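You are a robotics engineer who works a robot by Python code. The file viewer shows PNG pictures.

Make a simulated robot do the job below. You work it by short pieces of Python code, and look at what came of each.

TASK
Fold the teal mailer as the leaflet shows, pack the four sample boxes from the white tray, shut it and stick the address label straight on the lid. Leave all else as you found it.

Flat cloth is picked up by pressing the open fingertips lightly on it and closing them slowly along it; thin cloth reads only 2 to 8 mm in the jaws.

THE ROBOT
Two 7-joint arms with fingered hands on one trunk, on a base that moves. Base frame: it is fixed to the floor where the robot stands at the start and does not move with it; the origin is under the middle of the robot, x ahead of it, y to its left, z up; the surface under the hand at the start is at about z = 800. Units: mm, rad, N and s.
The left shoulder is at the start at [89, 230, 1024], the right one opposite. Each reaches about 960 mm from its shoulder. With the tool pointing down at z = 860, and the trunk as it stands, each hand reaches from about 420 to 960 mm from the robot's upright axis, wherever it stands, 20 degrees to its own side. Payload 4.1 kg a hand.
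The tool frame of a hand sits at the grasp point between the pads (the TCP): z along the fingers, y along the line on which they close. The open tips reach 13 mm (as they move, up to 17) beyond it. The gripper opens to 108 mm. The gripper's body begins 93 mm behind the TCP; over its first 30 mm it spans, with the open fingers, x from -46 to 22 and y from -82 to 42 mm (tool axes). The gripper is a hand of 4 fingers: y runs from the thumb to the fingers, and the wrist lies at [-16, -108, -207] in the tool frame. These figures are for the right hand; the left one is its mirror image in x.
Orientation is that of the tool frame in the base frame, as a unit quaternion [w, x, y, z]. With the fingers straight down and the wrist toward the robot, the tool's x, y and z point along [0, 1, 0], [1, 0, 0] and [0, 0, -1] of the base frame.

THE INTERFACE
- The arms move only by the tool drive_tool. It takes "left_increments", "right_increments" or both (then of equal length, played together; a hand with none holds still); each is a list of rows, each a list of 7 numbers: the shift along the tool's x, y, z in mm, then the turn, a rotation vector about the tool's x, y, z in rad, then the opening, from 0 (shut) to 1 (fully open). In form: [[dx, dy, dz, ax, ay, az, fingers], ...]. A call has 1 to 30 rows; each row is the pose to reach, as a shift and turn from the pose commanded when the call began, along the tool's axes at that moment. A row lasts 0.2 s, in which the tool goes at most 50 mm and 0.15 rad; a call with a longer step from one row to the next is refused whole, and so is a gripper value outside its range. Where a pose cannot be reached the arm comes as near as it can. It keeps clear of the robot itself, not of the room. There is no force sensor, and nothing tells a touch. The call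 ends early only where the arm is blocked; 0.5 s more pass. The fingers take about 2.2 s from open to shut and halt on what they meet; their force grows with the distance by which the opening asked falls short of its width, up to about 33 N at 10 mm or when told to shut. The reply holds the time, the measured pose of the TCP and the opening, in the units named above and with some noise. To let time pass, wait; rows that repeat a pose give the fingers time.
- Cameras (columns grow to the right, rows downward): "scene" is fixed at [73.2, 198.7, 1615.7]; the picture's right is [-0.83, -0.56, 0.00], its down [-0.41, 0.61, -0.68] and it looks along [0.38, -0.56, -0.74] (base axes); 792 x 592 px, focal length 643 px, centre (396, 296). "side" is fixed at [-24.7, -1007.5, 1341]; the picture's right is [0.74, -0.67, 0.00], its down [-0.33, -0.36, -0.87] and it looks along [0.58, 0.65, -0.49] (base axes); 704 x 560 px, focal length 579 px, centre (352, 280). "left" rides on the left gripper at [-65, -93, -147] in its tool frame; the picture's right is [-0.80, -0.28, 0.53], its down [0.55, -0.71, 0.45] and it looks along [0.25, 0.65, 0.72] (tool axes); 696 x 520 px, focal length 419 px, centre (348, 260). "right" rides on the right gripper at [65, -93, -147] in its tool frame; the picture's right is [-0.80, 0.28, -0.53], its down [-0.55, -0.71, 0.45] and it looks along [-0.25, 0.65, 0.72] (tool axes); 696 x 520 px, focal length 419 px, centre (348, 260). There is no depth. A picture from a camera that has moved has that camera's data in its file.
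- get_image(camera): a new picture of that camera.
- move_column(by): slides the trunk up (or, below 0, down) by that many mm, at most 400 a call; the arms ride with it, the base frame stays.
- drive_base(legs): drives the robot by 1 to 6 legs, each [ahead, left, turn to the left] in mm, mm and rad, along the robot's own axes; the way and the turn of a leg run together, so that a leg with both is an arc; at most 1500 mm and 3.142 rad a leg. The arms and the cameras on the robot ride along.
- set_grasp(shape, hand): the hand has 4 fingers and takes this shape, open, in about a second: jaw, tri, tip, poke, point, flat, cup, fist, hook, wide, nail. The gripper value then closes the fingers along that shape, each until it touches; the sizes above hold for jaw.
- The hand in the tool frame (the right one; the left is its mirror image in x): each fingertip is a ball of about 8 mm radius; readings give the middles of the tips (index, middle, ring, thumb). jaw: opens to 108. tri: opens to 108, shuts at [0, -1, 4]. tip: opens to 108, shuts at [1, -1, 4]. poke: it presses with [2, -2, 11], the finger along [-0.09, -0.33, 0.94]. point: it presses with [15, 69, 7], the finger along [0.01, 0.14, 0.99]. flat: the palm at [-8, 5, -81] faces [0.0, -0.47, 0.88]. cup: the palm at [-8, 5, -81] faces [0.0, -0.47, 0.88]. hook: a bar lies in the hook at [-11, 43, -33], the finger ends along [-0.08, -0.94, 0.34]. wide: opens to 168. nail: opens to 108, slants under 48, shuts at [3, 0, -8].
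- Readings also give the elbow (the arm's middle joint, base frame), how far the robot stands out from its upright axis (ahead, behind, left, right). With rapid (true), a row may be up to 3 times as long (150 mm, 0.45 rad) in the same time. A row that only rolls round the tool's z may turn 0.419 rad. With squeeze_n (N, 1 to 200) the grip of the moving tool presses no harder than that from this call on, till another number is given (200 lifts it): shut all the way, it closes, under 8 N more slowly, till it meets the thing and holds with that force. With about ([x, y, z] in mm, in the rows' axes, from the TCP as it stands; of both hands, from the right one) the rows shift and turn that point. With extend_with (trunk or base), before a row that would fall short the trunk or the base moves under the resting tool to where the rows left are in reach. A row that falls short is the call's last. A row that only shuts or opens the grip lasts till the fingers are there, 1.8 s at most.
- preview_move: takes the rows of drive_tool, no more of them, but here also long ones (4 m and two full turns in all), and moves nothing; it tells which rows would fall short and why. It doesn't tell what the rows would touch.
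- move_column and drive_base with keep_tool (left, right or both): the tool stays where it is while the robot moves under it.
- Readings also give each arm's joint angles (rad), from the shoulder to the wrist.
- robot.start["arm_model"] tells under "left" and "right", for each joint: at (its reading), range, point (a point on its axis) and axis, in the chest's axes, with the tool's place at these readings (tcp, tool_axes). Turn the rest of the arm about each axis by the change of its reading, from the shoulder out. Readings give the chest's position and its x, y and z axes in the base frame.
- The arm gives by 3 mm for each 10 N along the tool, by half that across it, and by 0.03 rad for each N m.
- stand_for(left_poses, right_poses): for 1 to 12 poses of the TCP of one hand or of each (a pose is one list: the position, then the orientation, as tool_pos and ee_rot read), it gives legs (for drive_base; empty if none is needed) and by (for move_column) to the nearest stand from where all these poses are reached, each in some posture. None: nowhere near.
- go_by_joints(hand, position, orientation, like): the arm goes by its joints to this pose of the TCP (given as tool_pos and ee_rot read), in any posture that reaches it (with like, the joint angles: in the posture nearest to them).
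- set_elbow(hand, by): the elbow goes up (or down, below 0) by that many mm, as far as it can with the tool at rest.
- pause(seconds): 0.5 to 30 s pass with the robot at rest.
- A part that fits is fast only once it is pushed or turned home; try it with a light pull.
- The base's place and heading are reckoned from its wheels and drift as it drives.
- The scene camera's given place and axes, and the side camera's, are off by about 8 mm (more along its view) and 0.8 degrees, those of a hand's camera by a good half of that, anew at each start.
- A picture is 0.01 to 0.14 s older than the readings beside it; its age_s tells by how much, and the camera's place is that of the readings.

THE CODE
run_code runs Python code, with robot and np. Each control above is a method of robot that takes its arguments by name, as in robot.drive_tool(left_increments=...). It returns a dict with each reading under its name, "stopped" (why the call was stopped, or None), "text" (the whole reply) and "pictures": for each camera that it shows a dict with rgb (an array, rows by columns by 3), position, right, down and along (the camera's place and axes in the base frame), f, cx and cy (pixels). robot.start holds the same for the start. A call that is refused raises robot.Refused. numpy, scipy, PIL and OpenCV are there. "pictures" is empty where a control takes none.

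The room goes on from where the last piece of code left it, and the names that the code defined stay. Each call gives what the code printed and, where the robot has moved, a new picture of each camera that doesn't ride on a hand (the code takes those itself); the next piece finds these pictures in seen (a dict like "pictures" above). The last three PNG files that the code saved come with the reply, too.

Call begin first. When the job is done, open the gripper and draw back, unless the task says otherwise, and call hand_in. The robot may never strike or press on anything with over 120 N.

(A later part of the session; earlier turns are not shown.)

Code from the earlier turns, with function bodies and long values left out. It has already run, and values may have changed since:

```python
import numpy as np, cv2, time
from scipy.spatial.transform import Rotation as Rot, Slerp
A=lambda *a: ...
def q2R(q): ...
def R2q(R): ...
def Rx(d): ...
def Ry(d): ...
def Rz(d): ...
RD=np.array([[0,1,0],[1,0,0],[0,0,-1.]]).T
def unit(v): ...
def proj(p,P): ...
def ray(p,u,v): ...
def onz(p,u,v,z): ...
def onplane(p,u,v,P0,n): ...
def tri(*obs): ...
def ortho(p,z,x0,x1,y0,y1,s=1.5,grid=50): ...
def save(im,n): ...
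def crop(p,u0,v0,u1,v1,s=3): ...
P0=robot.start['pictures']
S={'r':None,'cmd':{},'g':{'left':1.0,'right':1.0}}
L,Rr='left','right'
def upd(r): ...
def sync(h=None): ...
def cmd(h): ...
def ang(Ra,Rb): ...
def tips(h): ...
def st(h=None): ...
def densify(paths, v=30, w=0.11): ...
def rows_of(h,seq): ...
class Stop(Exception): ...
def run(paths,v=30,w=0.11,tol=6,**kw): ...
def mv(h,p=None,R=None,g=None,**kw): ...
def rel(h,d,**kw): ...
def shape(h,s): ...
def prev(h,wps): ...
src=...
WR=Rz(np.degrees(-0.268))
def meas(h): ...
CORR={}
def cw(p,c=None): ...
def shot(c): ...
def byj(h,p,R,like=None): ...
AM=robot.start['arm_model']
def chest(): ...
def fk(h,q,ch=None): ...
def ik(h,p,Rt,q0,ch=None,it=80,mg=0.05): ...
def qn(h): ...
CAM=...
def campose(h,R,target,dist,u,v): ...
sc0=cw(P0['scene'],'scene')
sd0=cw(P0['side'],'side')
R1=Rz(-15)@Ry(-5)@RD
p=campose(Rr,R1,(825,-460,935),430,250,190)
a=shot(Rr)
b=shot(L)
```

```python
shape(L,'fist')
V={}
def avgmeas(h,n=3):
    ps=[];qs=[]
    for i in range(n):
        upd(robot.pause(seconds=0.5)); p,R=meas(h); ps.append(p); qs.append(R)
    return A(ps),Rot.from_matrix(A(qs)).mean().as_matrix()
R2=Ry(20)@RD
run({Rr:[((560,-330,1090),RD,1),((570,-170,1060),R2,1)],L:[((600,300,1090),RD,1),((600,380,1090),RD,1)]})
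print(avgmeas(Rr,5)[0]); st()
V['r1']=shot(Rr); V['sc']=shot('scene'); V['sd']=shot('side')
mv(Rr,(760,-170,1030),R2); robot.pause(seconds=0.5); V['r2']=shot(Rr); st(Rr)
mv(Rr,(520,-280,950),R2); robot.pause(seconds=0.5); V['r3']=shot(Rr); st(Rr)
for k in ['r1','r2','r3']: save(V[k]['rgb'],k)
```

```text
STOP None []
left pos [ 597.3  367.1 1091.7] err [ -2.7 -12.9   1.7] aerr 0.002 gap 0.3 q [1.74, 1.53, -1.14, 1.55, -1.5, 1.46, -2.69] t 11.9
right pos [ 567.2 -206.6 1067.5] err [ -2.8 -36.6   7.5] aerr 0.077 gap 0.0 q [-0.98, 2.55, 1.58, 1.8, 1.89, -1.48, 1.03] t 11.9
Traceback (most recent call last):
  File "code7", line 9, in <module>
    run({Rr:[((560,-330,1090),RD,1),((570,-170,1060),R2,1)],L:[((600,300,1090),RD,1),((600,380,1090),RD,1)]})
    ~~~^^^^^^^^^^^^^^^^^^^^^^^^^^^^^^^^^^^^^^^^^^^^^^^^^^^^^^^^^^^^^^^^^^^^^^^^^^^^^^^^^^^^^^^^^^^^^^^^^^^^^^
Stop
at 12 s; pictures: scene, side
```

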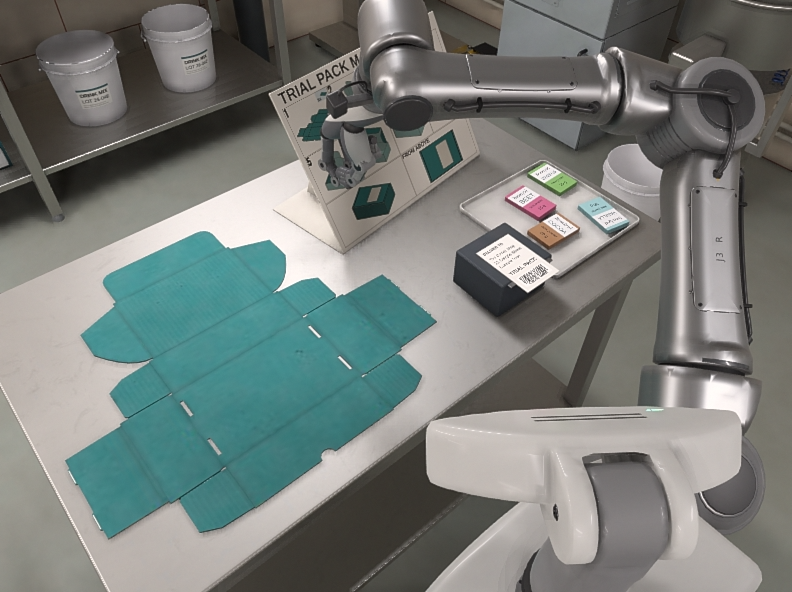

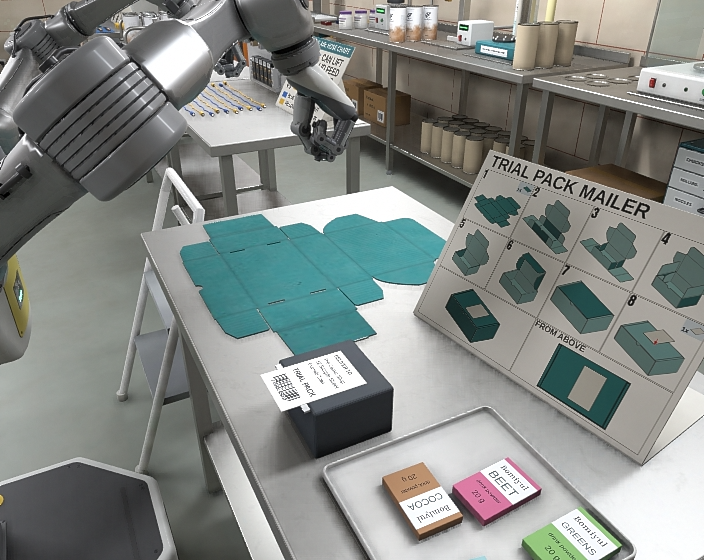

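```python
print([l for l in S['r']['text'].split('\n') if not l.startswith(('left_','right_'))])
print([k for k in S['r'].keys()])
rng=np.random.default_rng(0)
def margin(h,q):
    rg=A(AM[h]['range']); return np.minimum(q-rg[:,0],rg[:,1]-q).min()
def iks(h,p,R,dz=0,n=25,dx=0,dy=0):
    cp,cR=chest();ch=(cp+[dx,dy,dz],cR);rg=A(AM[h]['range']);out=[]
    for i in range(n):
        q,e=ik(h,p,R,rng.uniform(rg[:,0],rg[:,1])*0.7+0.3*rg.mean(1),ch,it=50)
        if e<1: out.append((margin(h,q),q,fk(h,q,ch)[2][3]))
    return sorted(out,key=lambda x:-x[0])
t0=time.time()
for dz in (0,200,400):
    for nm,p,R in [('RD',(570,-100,820),RD),('yaw45',(570,-100,820),Rz(45)@RD),('yaw90',(570,-100,820),Rz(90)@RD)]:
        o=iks(Rr,p,R,dz,15)
        print(dz,nm)
        for m,q,e in o[:3]: print('   %.2f'%m,np.round(q,2).tolist(),e)
print(time.time()-t0)
```

```text
['clock: 11.9', 'right hand out of reach, approached as far as the arm can: row 11 (row 11: joint 2 at its end (1 is at the shoulder); short by 9.0 mm and 0.017 rad)', "left joints allow a turn about the tool's z of: [0.175, -2.269]", "right joints allow a turn about the tool's z of: [0.0, -1.047]", 'trunk travel left (down, up): [-500.0, 440.0]', 'robot x, y, heading: [-0.4, -1.5, -0.269]', 'stands out: [660.0, 289.0, 629.0, 535.0]', 'chest position: [3.4, -0.9, 994.0]', 'chest axes: [[0.9645, -0.2639, -0.0036], [0.2639, 0.9645, -0.0004], [0.0036, -0.0005, 1.0]]']
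['stopped', 'text', 'clock', 'left_tool_pos', 'left_ee_rot', 'left_finger_gap', 'left_shape', 'left_fingertips', 'left_joint angles', 'left_elbow', 'right_tool_pos', 'right_ee_rot', 'right_finger_gap', 'right_shape', 'right_fingertips', 'right_joint angles', 'right_elbow', 'right hand out of reach, approached as far as the arm can', "left joints allow a turn about the tool's z of", "right joints allow a turn about the tool's z of", 'trunk travel left (down, up)', 'robot x, y, heading', 'stands out', 'chest position', 'chest axes', 'pictures']
0 RD
   0.47 [1.37, 0.95, -1.07, 2.02, -2.12, 1.53, -1.81] [ 410.9 -445.1 1024.6]
   0.17 [2.1, 0.94, -2.2, 2.35, 0.86, -0.95, 2.11] [ 378.1 -381.6 1226.8]
   0.08 [0.98, 0.66, -0.5, 2.05, -2.41, 1.93, -2.17] [ 404.7 -404.1  867.5]
0 yaw45
   0.25 [0.96, 0.92, -0.77, 2.26, 1.09, -1.36, 0.62] [ 368.  -478.2  905.1]
   0.20 [1.31, 1.1, -1.13, 1.89, -1.72, 0.99, -2.8] [ 373.2 -492.7 1027.7]
   0.17 [2.14, 1.04, -2.4, 2.22, 0.66, -0.26, 1.47] [ 353.3 -415.1 1232.3]
0 yaw90
   0.72 [1.7, 1.08, -1.84, 1.69, -0.65, 0.75, 2.0] [ 384.1 -458.1 1118.6]
   0.52 [1.67, 1.11, -1.57, 1.99, 2.13, -0.75, -0.58] [ 378.2 -464.2 1121.3]
   0.36 [0.88, 0.67, -0.41, 2.0, 1.54, -1.64, -0.34] [ 384.9 -416.   841. ]
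200 RD
   0.47 [1.68, 0.69, -2.01, 1.91, -2.39, 0.98, -1.15] [ 456.4 -335.6 1278.7]
   0.39 [0.55, 0.54, -0.92, 2.08, 0.19, -1.62, 1.16] [ 295.8 -391.7  919.5]
   0.37 [1.4, 0.83, -1.97, 2.14, 0.42, -1.18, 2.08] [ 430.6 -411.7 1193.1]
200 yaw45
   0.49 [1.43, 0.96, -2.05, 2.02, 0.28, -0.48, 1.46] [ 407.7 -450.1 1219.7]
   0.46 [0.36, 0.28, -0.41, 2.04, 0.53, -1.55, -0.03] [ 240.3 -321.9  858.7]
   0.45 [0.43, 0.49, -0.59, 2.06, 0.63, -1.39, 0.16] [ 262.  -388.5  895. ]
200 yaw90
   0.99 [1.15, 0.91, -1.52, 1.5, -1.05, 0.72, 2.01] [ 394.5 -456.8 1136.9]
   0.95 [1.09, 0.9, -1.41, 1.49, -1.14, 0.79, 2.05] [ 388.1 -458.9 1118.6]
   0.91 [1.23, 0.92, -1.66, 1.51, -0.93, 0.64, 1.95] [ 402.2 -452.3 1159.3]
400 RD
   0.88 [0.77, 0.62, -1.62, 1.63, 0.08, -1.08, 1.79] [ 344.8 -399.8 1170.1]
   0.80 [0.34, 0.4, -0.98, 1.59, -0.09, -1.13, 1.16] [ 223.4 -352.7 1060.2]
   0.56 [0.18, 0.16, -0.65, 1.55, -0.21, -1.1, 0.79] [ 165.1 -275.5 1024. ]
400 yaw45
   0.89 [0.45, 0.58, -1.03, 1.62, 0.51, -0.75, 0.3] [ 258.  -409.9 1104.2]
   0.85 [0.86, 0.73, -1.71, 1.57, 0.18, -0.42, 1.15] [ 357.9 -430.4 1212.9]
   0.79 [0.29, 0.39, -0.71, 1.62, 0.51, -0.93, -0.04] [ 209.4 -355.4 1055.5]
400 yaw90
   0.93 [0.65, 0.53, -0.96, 1.0, -1.49, 0.94, 1.71] [ 326.2 -381.2 1139.3]
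   0.92 [0.63, 0.52, -0.91, 1.0, -1.53, 0.96, 1.71] [ 322.5 -378.5 1134.4]
   0.87 [0.95, 0.64, -1.7, 1.07, -0.73, 0.56, 1.5] [ 387.3 -392.7 1222. ]
3.142211437225342
at 12 s; pictures: none, as the robot has not moved
```

```python
src=r'''
def info(r=None):
    r=r or S['r']
    return [l for l in r['text'].split('\n') if not l.startswith(('left_','right_','trunk t','robot x','stands','chest','clock'))]
def run(paths,v=30,w=0.11,tol=6,**kw):
    d=densify(paths,v,w);n=len(next(iter(d.values())))
    for i in range(0,n,30):
        r=upd(robot.drive_tool(**{h+'_increments':rows_of(h,d[h][i:i+30]) for h in d},**kw))
        for h in d:
            e=d[h][i:i+30][-1];S['cmd'][h]=(e[0],e[1]);S['g'][h]=e[2]
        short='out of reach' in r['text']
        bad=any(np.linalg.norm(meas(h)[0]-S['cmd'][h][0])>tol or ang(meas(h)[1],S['cmd'][h][1])>0.08 for h in d)
        if r['stopped'] or bad or short:
            print('STOP',r['stopped'],info()); st()
            if r['stopped'] or short:
                for h in d: sync(h)
            raise Stop()
    return r
def resync(hs=(L,Rr),n=4):
    acc={h:[] for h in hs}
    for i in range(n):
        upd(robot.pause(seconds=0.5))
        for h in hs: acc[h].append(meas(h))
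    for h in hs:
        p=np.mean([a[0] for a in acc[h]],0);R=Rot.from_matrix(A([a[1] for a in acc[h]])).mean().as_matrix()
        S['cmd'][h]=(p,R)
    return acc
def mir(q): return A(q)*[1,1,-1,1,-1,-1,-1]
'''
open('h4.py','w').write(src); exec(src)
upd(robot.move_column(by=330)); sync(); st()
ch=chest()
qr,e=ik(Rr,(560,-280,1100),Rz(20)@RD,[0.8,0.6,-1.5,1.7,0.1,-0.9,1.5]); print(np.round(qr,2).tolist(),e)
ql,e=ik(L,(560,280,1100),Rz(-20)@RD,mir(qr)); print(np.round(ql,2).tolist(),e)
print(fk(L,mir(qr))[:2])
```

```text
left pos [ 597.9  367.1 1422.1] err [0. 0. 0.] aerr 0.000 gap 0.3 q [1.74, 1.53, -1.14, 1.55, -1.5, 1.46, -2.69] t 16.5
right pos [ 568.1 -205.1 1395.7] err [0. 0. 0.] aerr 0.000 gap 0.0 q [-0.99, 2.55, 1.59, 1.8, 1.89, -1.48, 1.03] t 16.5
[1.18, 1.52, -1.42, 2.35, 0.86, -0.83, 1.08] 0.002862631116864177
[0.48, 0.91, -0.06, 2.0, -2.13, 1.56, -2.92] 0.006814517247868101
(array([-142.1,  208.4, 1536.4]), array([[ 0.8,  0.4, -0.4],
       [-0.3, -0.3, -0.9],
       [-0.5,  0.9, -0.1]]))
at 16 s; pictures: scene, side
```

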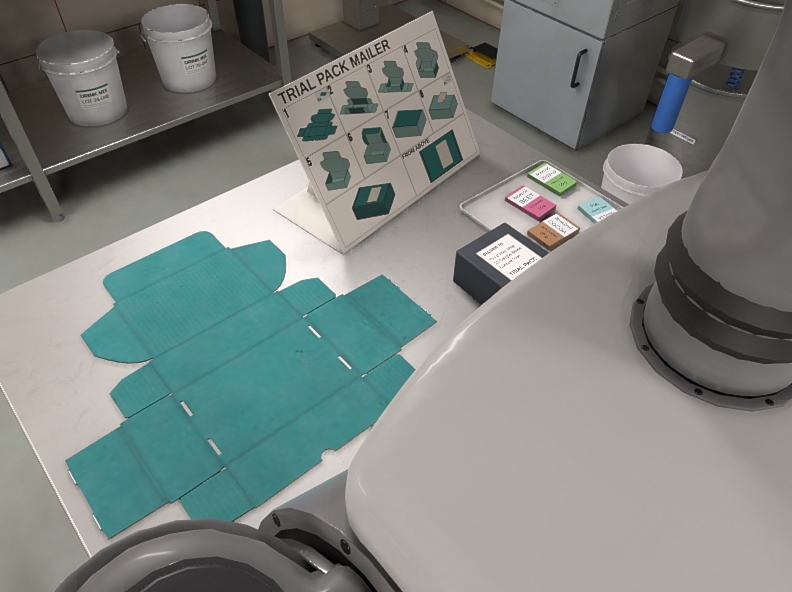

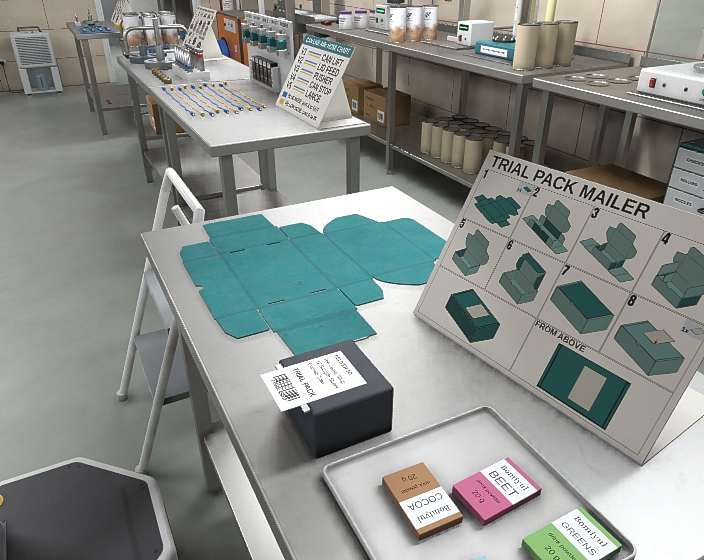

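```python
import itertools
qr,e=ik(Rr,(580,-300,1020),Rz(20)@RD,[0.8,0.6,-1.5,1.7,0.1,-0.9,1.5]); print(np.round(qr,2).tolist(),e)
MY=np.diag([1,-1,1.]);MX=np.diag([-1,1,1.])
def mR(R): return MY@R@MX
best=[]
for s in itertools.product([1,-1],repeat=7):
    P,R=fk(L,qr*A(s))[:2]; best.append((np.linalg.norm(P-[580,300,1020])+300*ang(R,mR(Rz(20)@RD)),s))
print(sorted(best)[:2])
```

```text
[1.06, 1.44, -1.5, 2.2, 0.66, -0.7, 1.12] 0.0005245353751449605
[(np.float64(6.705442839804206), (1, 1, 1, 1, 1, 1, 1)), (np.float64(294.61303542668713), (1, 1, -1, -1, -1, -1, -1))]
at 16 s; pictures: none, as the robot has not moved
```

```python
Rn=Rz(20)@Ry(-15)@RD
qr,e=ik(Rr,(600,-260,1130),Rn,[0.9,0.8,-1.3,2.0,0.3,-0.9,1.3]); print(np.round(qr,2).tolist(),e)
byj(Rr,(600,-260,1130),Rn,qr); print(info())
byj(L,(600,260,1130),mR(Rn),qr); print(info()); st()
acc=resync(n=6)
print(A([a[0] for a in acc[Rr]]))
```

```text
[0.92, 1.47, -1.16, 2.33, 0.54, -0.77, 1.21] 0.003461932811777565
[]
[]
left pos [ 598.9  259.6 1130.6] err [-1.1 -0.4  0.6] aerr 0.005 gap 0.3 q [0.9, 1.46, -1.16, 2.33, 0.51, -0.78, 1.22] t 25.7
right pos [ 599.9 -261.  1129.5] err [-0.1 -1.  -0.5] aerr 0.001 gap 0.0 q [0.89, 1.46, -1.13, 2.33, 0.52, -0.78, 1.2] t 25.7
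[[ 600.  -261.  1129.5]
 [ 600.  -261.  1129.5]
 [ 600.  -261.  1129.5]
 [ 600.  -261.  1129.5]
 [ 600.  -261.  1129.5]
 [ 600.  -261.  1129.5]]
at 29 s; pictures: scene, side
```

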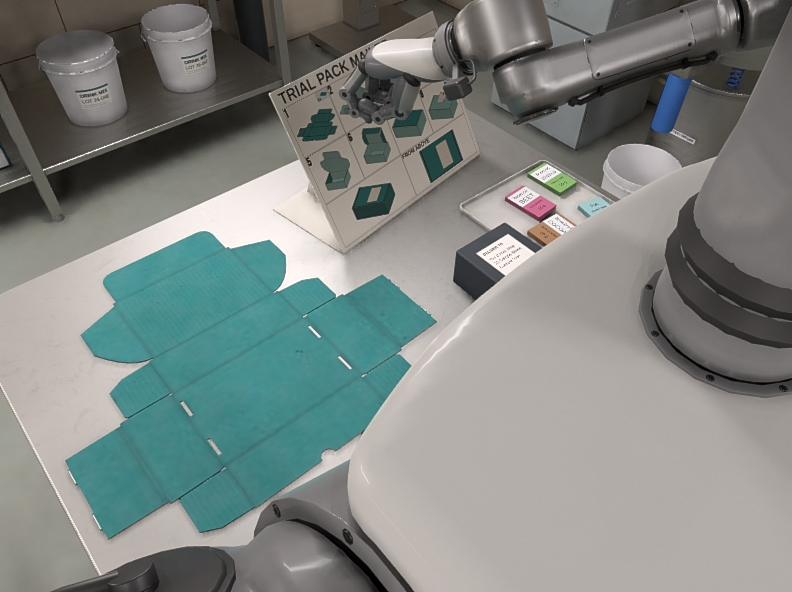

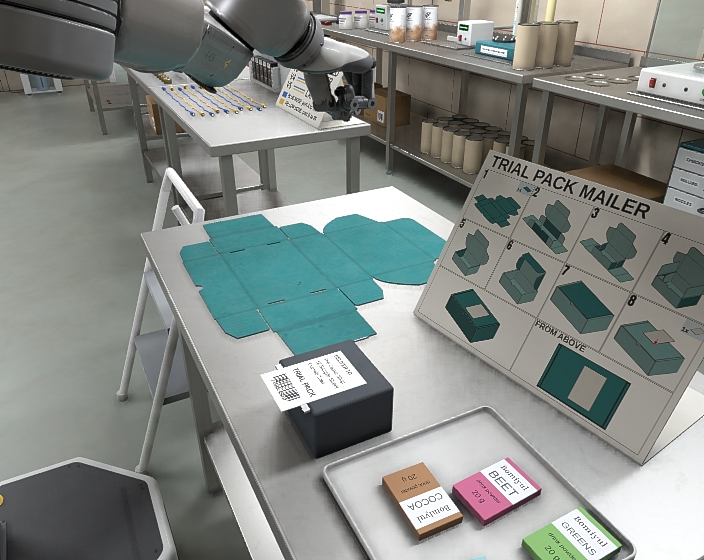

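```python
V={}
def look(h,p,R,k):
    mv(h,p,R,v=40,w=0.13); V[k]=shot(h); st(h)
R2=Ry(15)@RD
V['sc']=shot('scene'); V['sd']=shot('side')
mv(L,(560,380,1080),mR(Rn))
look(Rr,(560,-150,1050),R2,'r1')
look(Rr,(730,-130,1020),R2,'r2')
look(Rr,(500,-290,930),R2,'r3')
mv(Rr,(540,-330,1080),Rn)
look(L,(560,150,1050),R2,'l1')
look(L,(730,130,1020),R2,'l2')
look(L,(500,290,930),R2,'l3')
mv(L,(560,380,1080),mR(Rn))
def tile(ims,nc=2):
    h=max(i.shape[0] for i in ims);w=max(i.shape[1] for i in ims);nr=(len(ims)+nc-1)//nc
    o=np.zeros((h*nr,w*nc,3),np.uint8)
    for k,i in enumerate(ims): o[k//nc*h:k//nc*h+i.shape[0],k%nc*w:k%nc*w+i.shape[1]]=i
    return o
save(tile([V[k]['rgb'] for k in ['l1','r1','l2','r2','l3','r3']]),'a')
```

```text
right pos [ 560.7 -148.3 1049.9] err [ 0.7  1.7 -0.1] aerr 0.004 gap 0.0 q [1.14, 1.0, -1.27, 2.23, 0.97, -1.45, 1.5] t 32.6
right pos [ 729.4 -128.3 1020.3] err [-0.6  1.7  0.3] aerr 0.006 gap 0.0 q [1.23, 0.72, -1.28, 1.55, 1.05, -1.27, 1.14] t 34.3
right pos [ 500.1 -290.2  929.6] err [ 0.1 -0.2 -0.4] aerr 0.003 gap 0.0 q [0.76, 1.26, -1.33, 2.25, 0.65, -1.12, 1.39] t 36.4
left pos [ 562.3  149.7 1049.6] err [ 2.3 -0.3 -0.4] aerr 0.007 gap 0.3 q [1.15, 1.0, -1.28, 2.22, 0.97, -1.44, 1.5] t 40.4
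left pos [ 733.3  130.6 1018.3] err [ 3.3  0.6 -1.7] aerr 0.007 gap 0.3 q [1.23, 0.72, -1.29, 1.54, 1.05, -1.26, 1.14] t 41.8
left pos [500.3 292.7 929.7] err [ 0.3  2.7 -0.3] aerr 0.005 gap 0.3 q [0.79, 1.28, -1.36, 2.25, 0.64, -1.11, 1.4] t 43.9
at 46 s; pictures: scene, side, a.png
```

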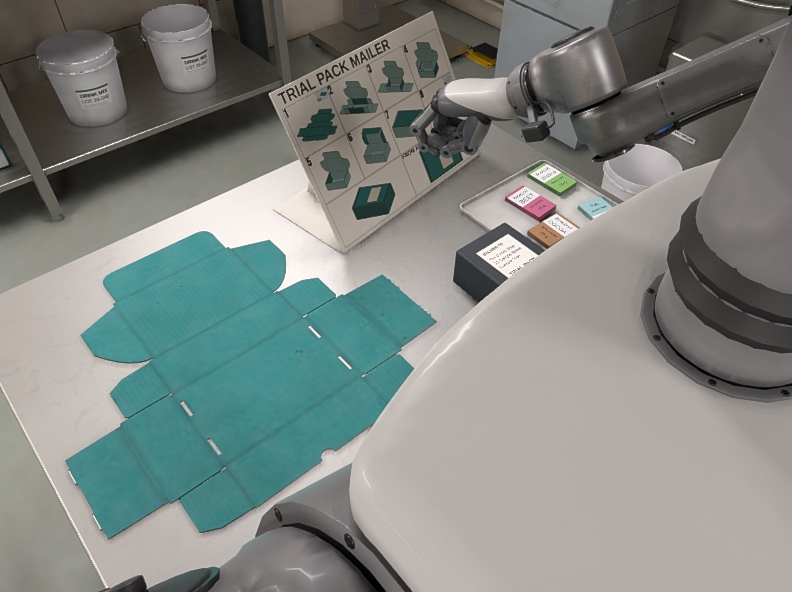

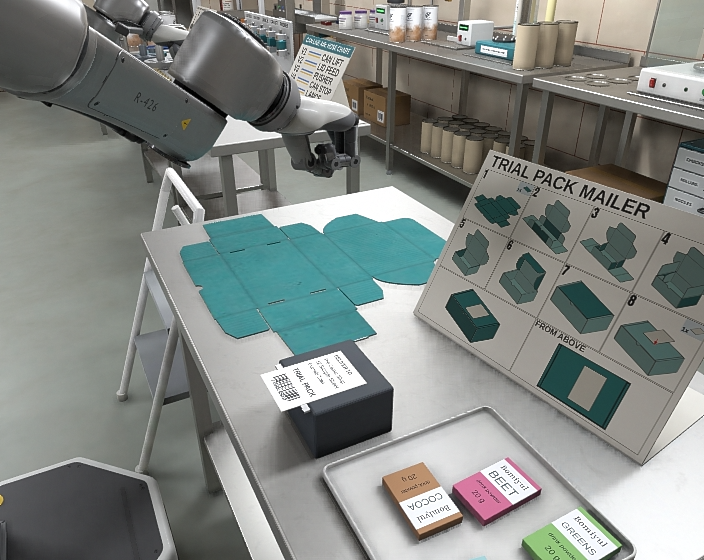

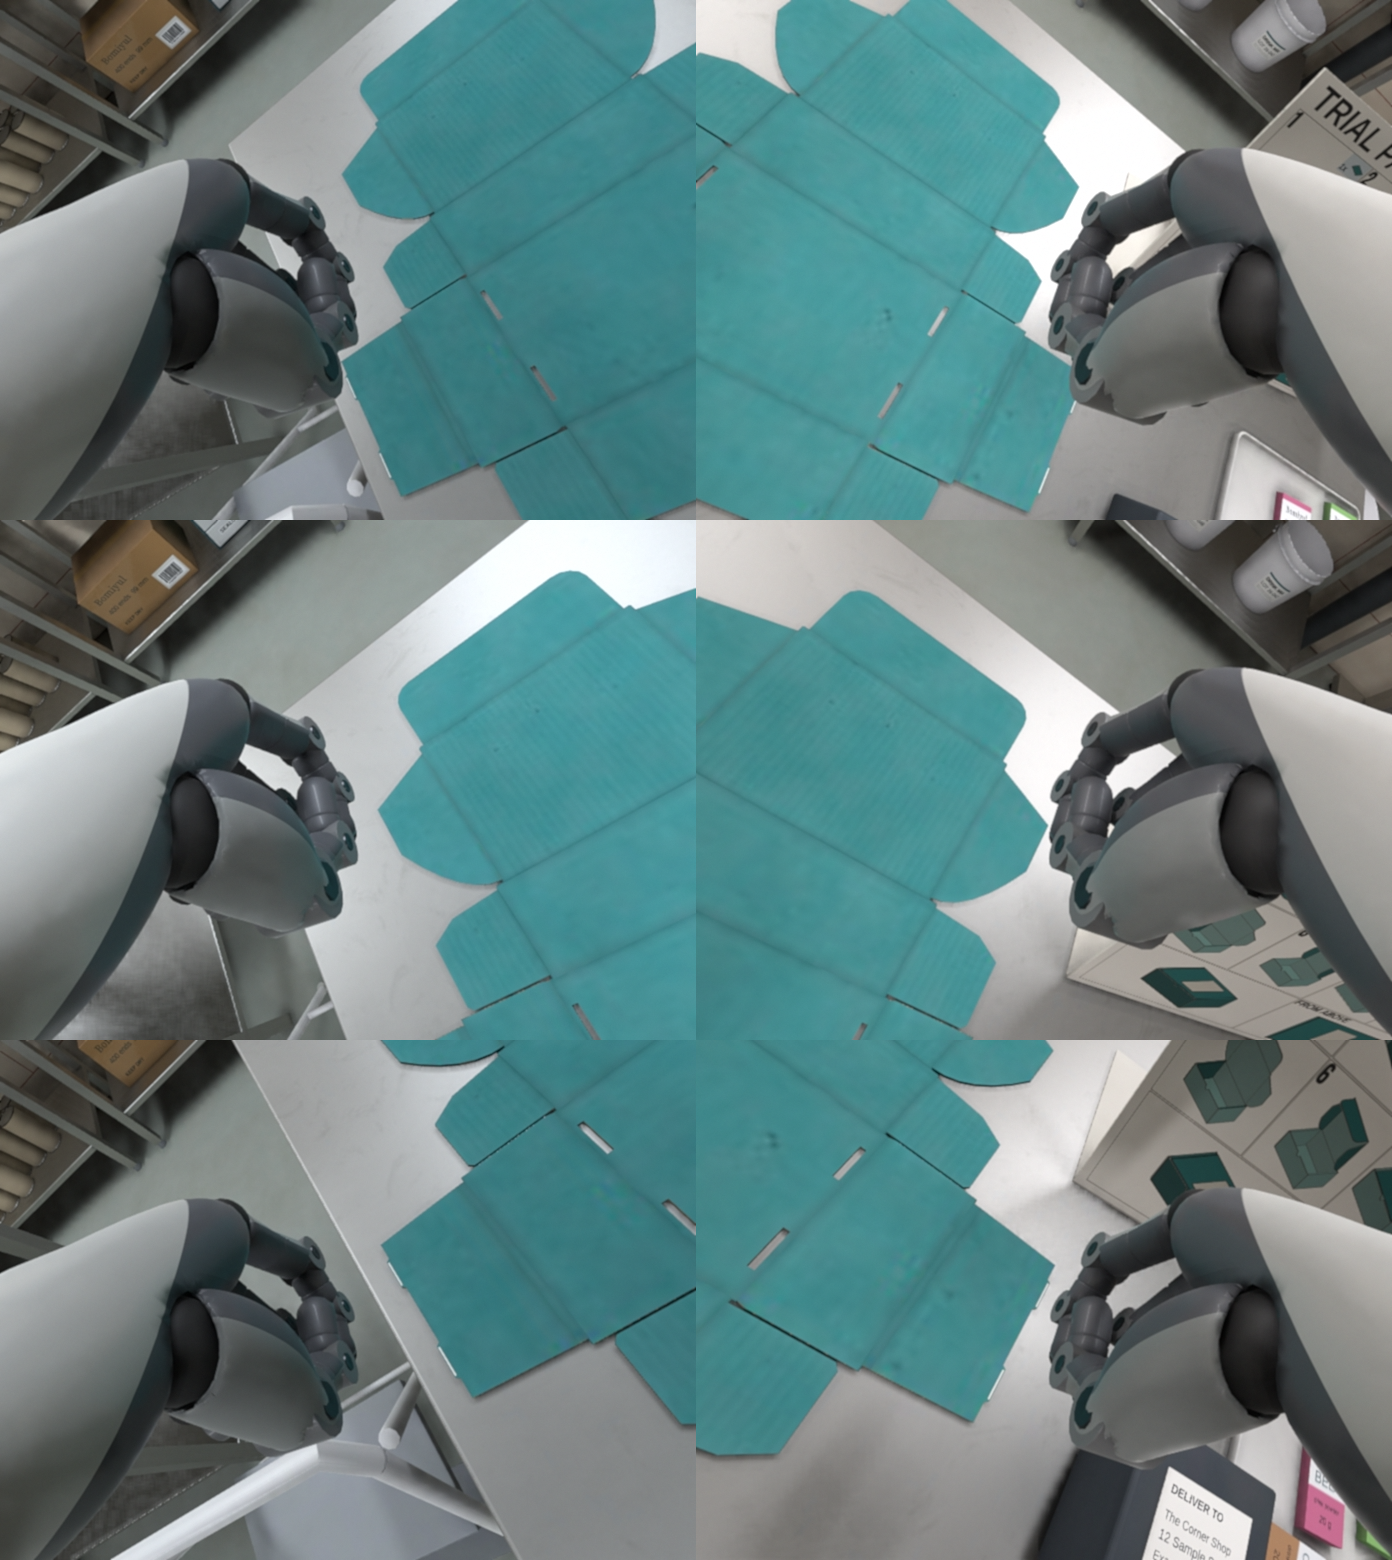

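```python
from scipy.optimize import least_squares
V['sc']=cw(seen['scene'],'scene'); V['sc']['raw']=seen['scene']; V['sd']=cw(seen['side'],'side'); V['sd']['raw']=seen['side']
OB={'r1':dict(sRB=(242,321),sRF=(194,400),oRF=(333,512),wR=(382,187),lidR=(349,135),lidL=(192,15),cRF=(175,445),cRB=(266,291)),
'r2':dict(lidL=(108,107),lidR=(310,244),wR=(351,305),eRB=(299,443),cRB=(191,475),leaf=(370,457)),
'r3':dict(sRB=(153,123),sRF=(73,209),oRF=(277,381),oRB=(358,225),eRB=(303,105),cRF=(36,262),cRB=(191,94),leaf=(377,143)),
'l1':dict(sLB=(491,305),sLF=(543,382),oLF=(405,496),wL=(342,174),lidL=(376,127),eLB=(384,267),cLF=(567,428),cLB=(466,276)),
'l2':dict(lidL=(420,228),lidR=(631,85),wL=(379,289),eLB=(436,424),cLB=(551,457)),
'l3':dict(sLB=(595,97),oLF=(475,357),oLB=(382,205),eLB=(436,85),cLB=(555,70)),
'sc':dict(sRB=(314,331),sRF=(344,362),sLB=(186,408),sLF=(214,446),oRF=(437,321),oRB=(383,275),oLF=(108,538),oLB=(66,461),wR=(271,240),wL=(81,336),leaf=(345,252),lidR=(226,247),lidL=(114,303)),
'sd':dict(oRB=(376,338),oLF=(203,225),oLB=(262,214),leaf=(415,315),sRF=(277,300),sRB=(319,291))}
def teal(rgb):
    f=rgb.astype(np.float32); return (f[...,1]+f[...,2])/2-f[...,0]
ims=[]
for k,o in OB.items():
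    for n,(u,v) in o.items():
        c=crop(V[k],u-14,v-14,u+14,v+14,5).copy()
        cv2.drawMarker(c,(70,70),(255,0,0),cv2.MARKER_CROSS,8,1); cv2.putText(c,k+n,(2,12),0,.45,(255,255,0),1); ims.append(c)
save(tile(ims,10),'a')
```

```text
at 46 s; pictures: a.png
```

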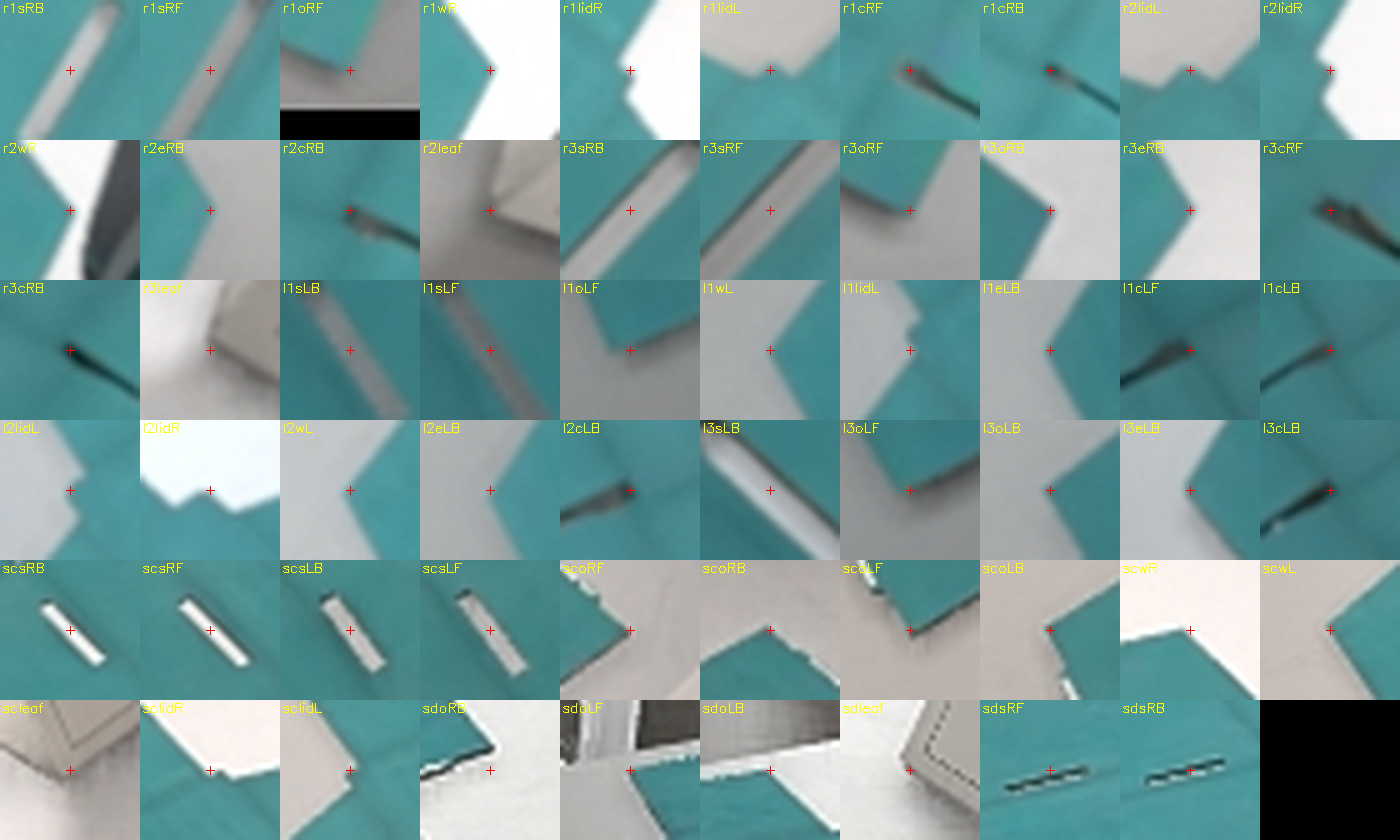

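```python
OB['r1']['oRF']=(332,511.5);OB['r1']['lidR']=(349.3,135.5);OB['l1']['oLF']=(402,496.5);OB['l1']['lidL']=(375,127.5);OB['l2']['lidL']=(419.3,228)
OB['sd']['oRB']=(376.7,333.3);OB['sd']['oLB']=(262,214.7);OB['sd']['leaf']=(413.3,313);OB['sd']['sRF']=(276.5,301.7);OB['sd']['sRB']=(318,291.3)
OB['sc']['leaf']=(344,254);OB['sc']['sRB']=(314.6,331.6);OB['sc']['sRF']=(344.8,362.4);OB['sc']['sLB']=(186.6,408.7);OB['sc']['sLF']=(214.6,446.7);OB['sc']['wR']=(270.3,239.6);OB['sc']['lidR']=(226.3,247.6);OB['sc']['lidL']=(114,303.5)
OB['r3']['leaf']=(376.5,142);OB['r3']['oRF']=(276.5,381.5);OB['r3']['oRB']=(358.7,224.6);OB['l3']['sLB']=(595.5,97.5)
for k in OB:
    for n in list(OB[k]):
        if n.startswith('c'): del OB[k][n]
names=sorted({n for o in OB.values() for n in o}); cams=['right','left','scene','side']
X0=A([tri(*[(V[k],*OB[k][n]) for k in OB if n in OB[k]])[0] for n in names])
def res(x):
    for i,c in enumerate(cams): CORR[c]=(x[6*i:6*i+3],x[6*i+3:6*i+6]/1000)
    X=x[24:24+3*len(names)].reshape(-1,3);per=x[24+3*len(names):].reshape(-1,6);r=[]
    for j,k in enumerate(OB):
        p=cw(V[k]['raw'],V[k]['name'])
        if j<6:
            p['position']=p['position']+per[j,:3];M=Rot.from_rotvec(per[j,3:]/1000).as_matrix()
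            for a in('right','down','along'):p[a]=M@p[a]
        for n,uv in OB[k].items(): r+=list((proj(p,X[names.index(n)])-uv)/0.5)
    r+=list(x[:12]/np.tile([3,3,4,7,7,7],2))+list(x[12:24]/np.tile([6,6,10,12,12,12],2))+list((per/[.7,.7,.7,2,2,2]).ravel())
    return A(r)
s=least_squares(res,np.r_[np.zeros(24),X0.ravel(),np.zeros(36)]);r=res(s.x);print(np.sqrt((r**2).mean()),np.abs(r).max())
print(s.x[:24].reshape(4,6)); print(s.x[-36:].reshape(6,6))
for n,X in zip(names,s.x[24:-36].reshape(-1,3)):print(n,X)
for k in V: raw=V[k]['raw'];V[k]=cw(raw,V[k]['name']);V[k]['raw']=raw
save(ortho(V['r3'],803,420,760,-320,-60,4,grid=20),'a')
save(ortho(V['r2'],803,640,980,-220,140,3.5,grid=20),'b')
```

```text
0.70301619180511 3.2955973348165344
[[ -2.2  -1.7   2.    2.9  -2.7  -1.2]
 [  0.2  -1.4  -4.8   7.3  -1.6  -5.9]
 [  6.8   1.5  11.2   3.    6.4 -14.8]
 [ -1.2  -1.3   7.   -0.6   2.7   4.5]]
[[-0.1  0.1  0.1  0.   0.3  0.9]
 [ 0.2  0.2 -0.1  0.3 -0.4  0.7]
 [-0.1 -0.2 -0.1 -0.1  0.1 -1.4]
 [-0.2  0.1  0.8  0.2 -1.2 -0.2]
 [-0.2 -0.4 -0.7 -1.1  1.3  0.9]
 [ 0.4  0.2  0.   0.5 -0.8 -0.5]]
eLB [696.7 169.7 801.7]
eRB [ 694.9 -206.5  805.7]
leaf [ 713.3 -276.7  806.2]
lidL [862.6  92.3 801.8]
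lidR [ 861.7 -125.1  806.3]
oLB [630.6 260.9 801.6]
oLF [489.9 259.7 804.1]
oRB [ 631.3 -298.4  804.6]
oRF [ 490.7 -298.5  806.4]
sLB [601.   95.  802.6]
sLF [520.9  94.3 801.4]
sRB [ 600.6 -132.2  804.6]
sRF [ 519.9 -132.7  804.6]
wL [832.  158.6 802.3]
wR [ 831.2 -194.1  804.7]
at 46 s; pictures: a.png, b.png
```

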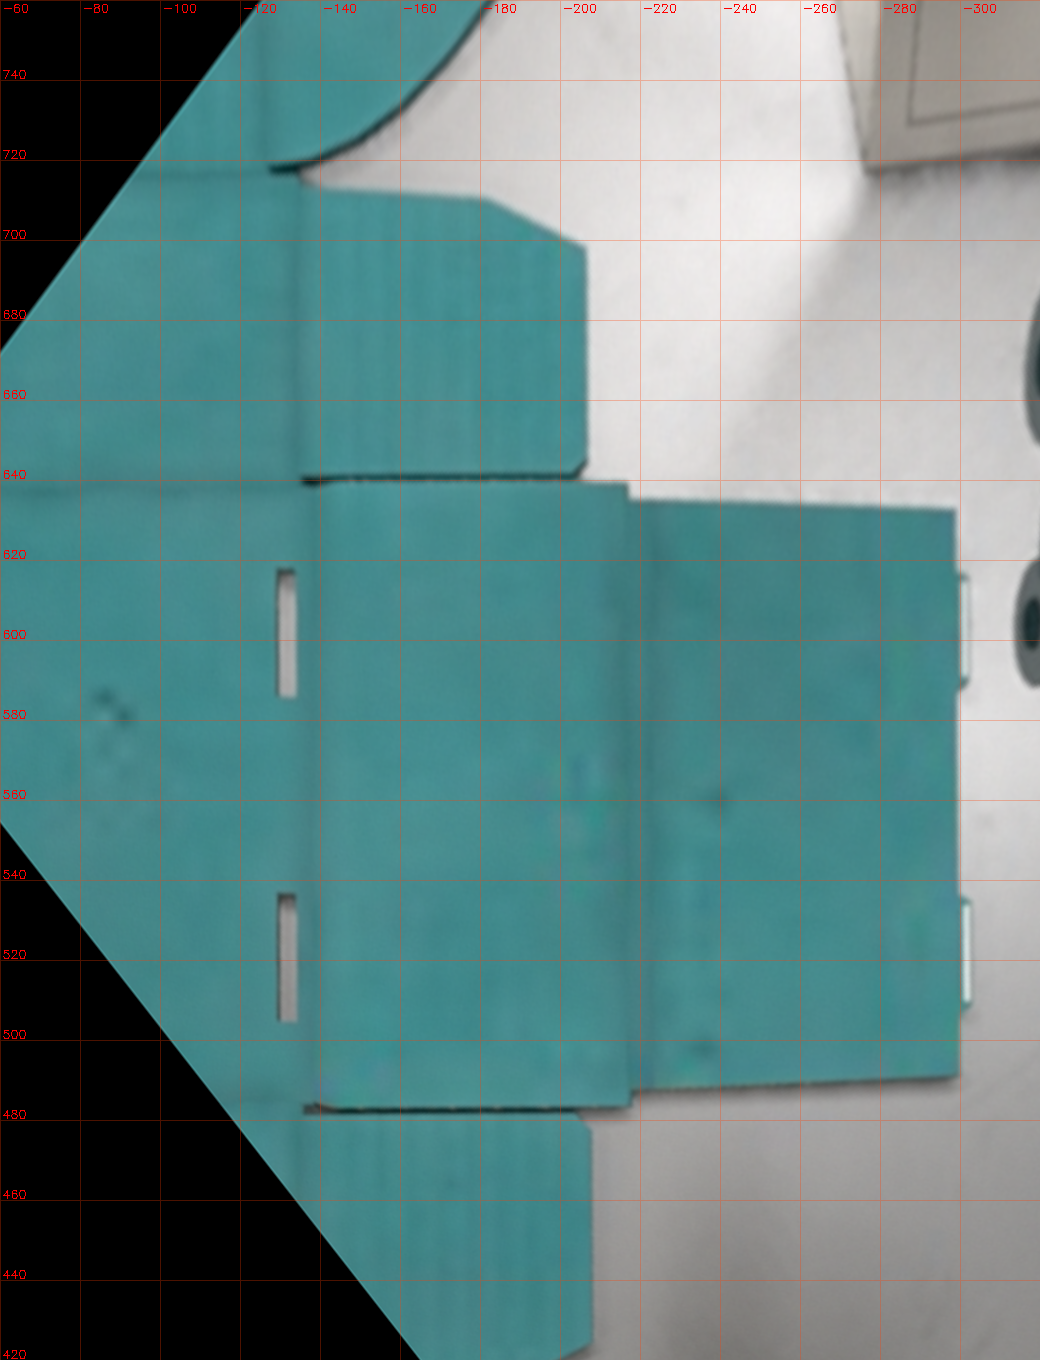

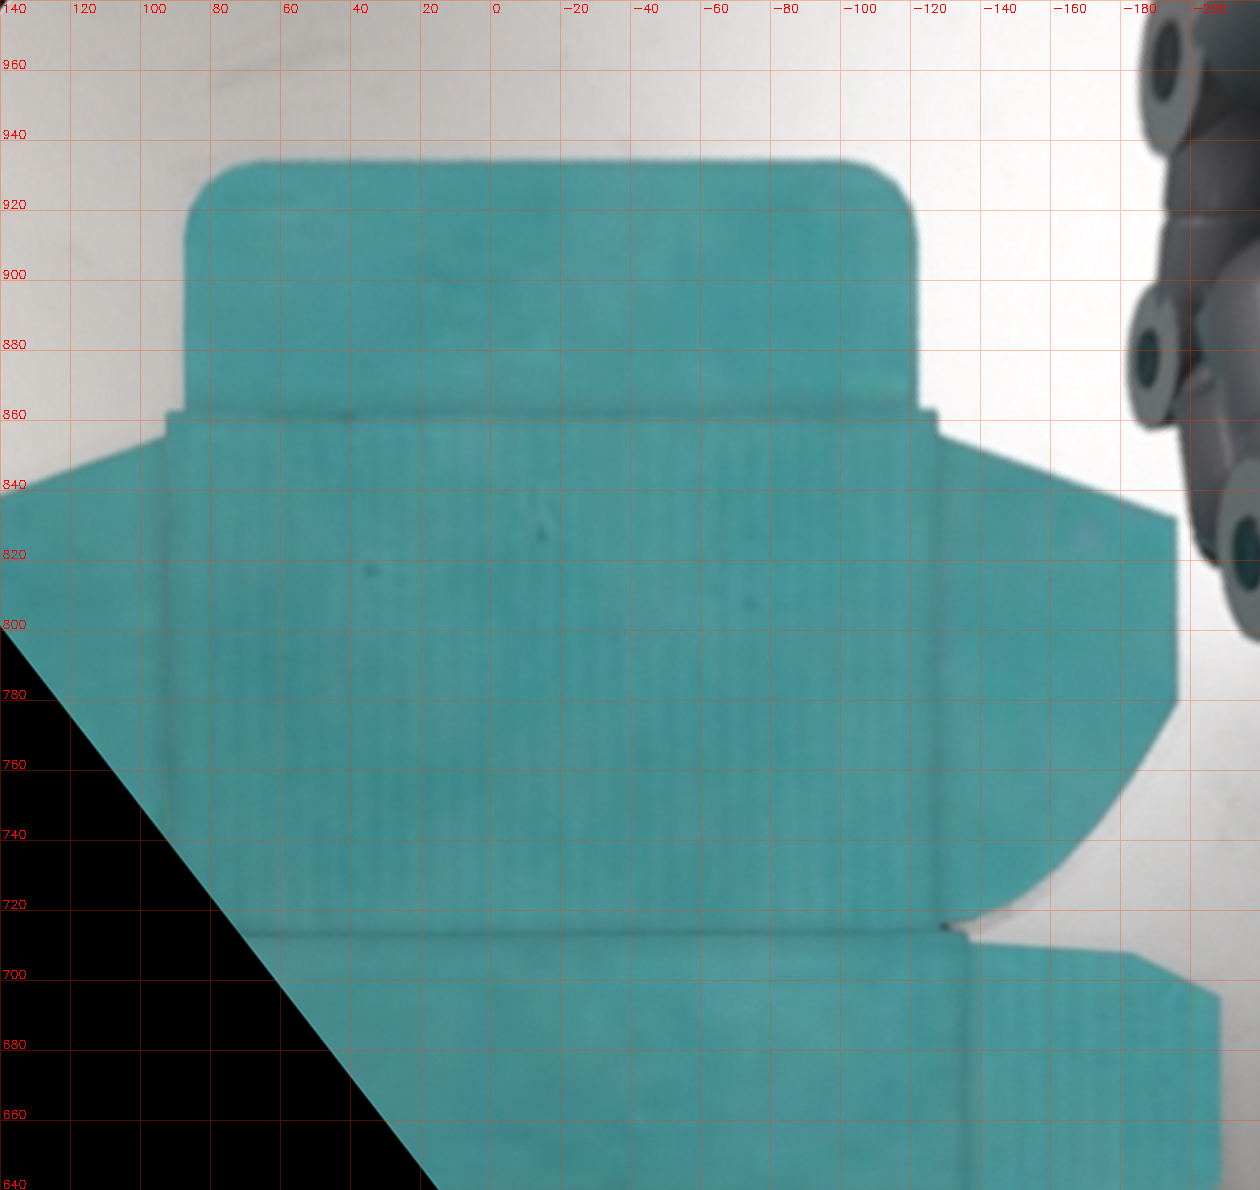

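```python
shape(Rr,'nail')
mv(Rr,(600,-20,960),RD,0.3)
print(S['r']['right_fingertips'],S['r']['right_finger_gap'])
# left camera looks sideways at the right hand
Rl=Rz(-75)@Ry(-25)@RD
pl=campose(L,Rl,(600,-20,985),260,520,230); print(pl, pl+Rl@CAM[L][0])
print(prev(L,[(pl,Rl)]))
```

```text
[[0.2, 24.3, -7.0], [-10.4, -4.4, -51.3], [-25.6, -8.5, -59.3], [0.0, -23.8, -9.2]] 32.1
[ 671.3   74.2 1028.4] [ 570.6  198.8 1122.3]
every row is in reach
left fingertips at the last pose, as now bent (base frame): [[660.0, -109.0, 1048.0], [679.0, -72.0, 1080.0], [696.0, -68.0, 1084.0], [659.0, -112.0, 1064.0]]
at 50 s; pictures: scene, side
```

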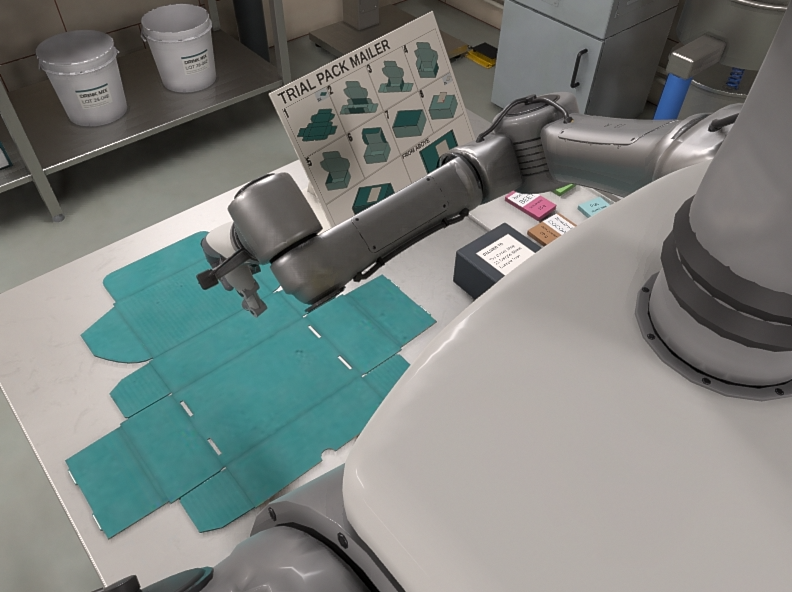

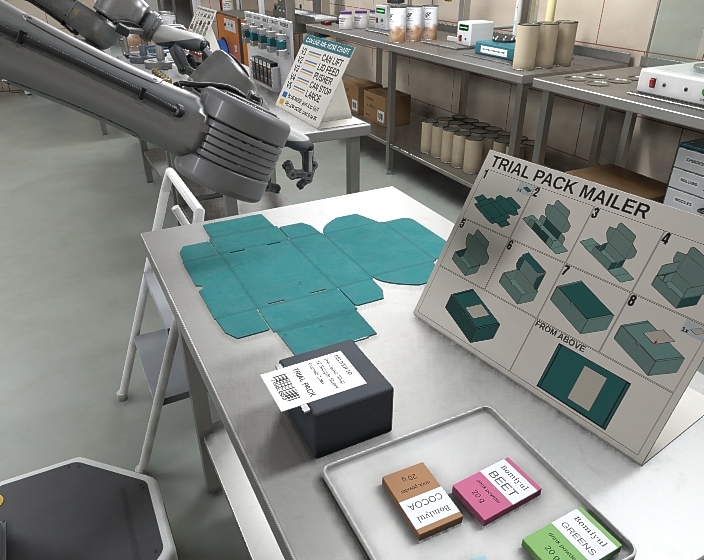

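```python
print(S['r']['right_elbow'])
Rl=Rz(-60)@Ry(-35)@RD
pl=campose(L,Rl,(600,-20,985),300,560,260); print(pl, pl+Rl@CAM[L][0])
mv(L,pl,Rl); st()
a=shot(L); print(proj(a,tips(Rr)))
save(crop(a,380,60,696,420,3),'a')
b=shot(Rr); save(crop(b,250,130,600,450,3),'b')
```

```text
[293.5, -460.0, 1162.6]
[ 640.9  121.9 1056.4] [ 504.4  228.4 1123.5]
left pos [ 642.3  123.3 1054.8] err [ 1.3  1.4 -1.6] aerr 0.008 gap 0.3 q [0.87, 1.12, -1.31, 1.87, 0.28, 0.08, 0.92] t 53.6
right pos [599.4 -17.5 960.7] err [-0.6  2.5  0.7] aerr 0.002 gap 32.1 q [0.97, 0.57, -1.34, 1.96, 0.4, -1.53, 1.59] t 53.6
[[534.6 296.6]
 [545.9 222.6]
 [549.4 199.2]
 [608.6 274. ]]
at 54 s; pictures: scene, side, a.png, b.png
```

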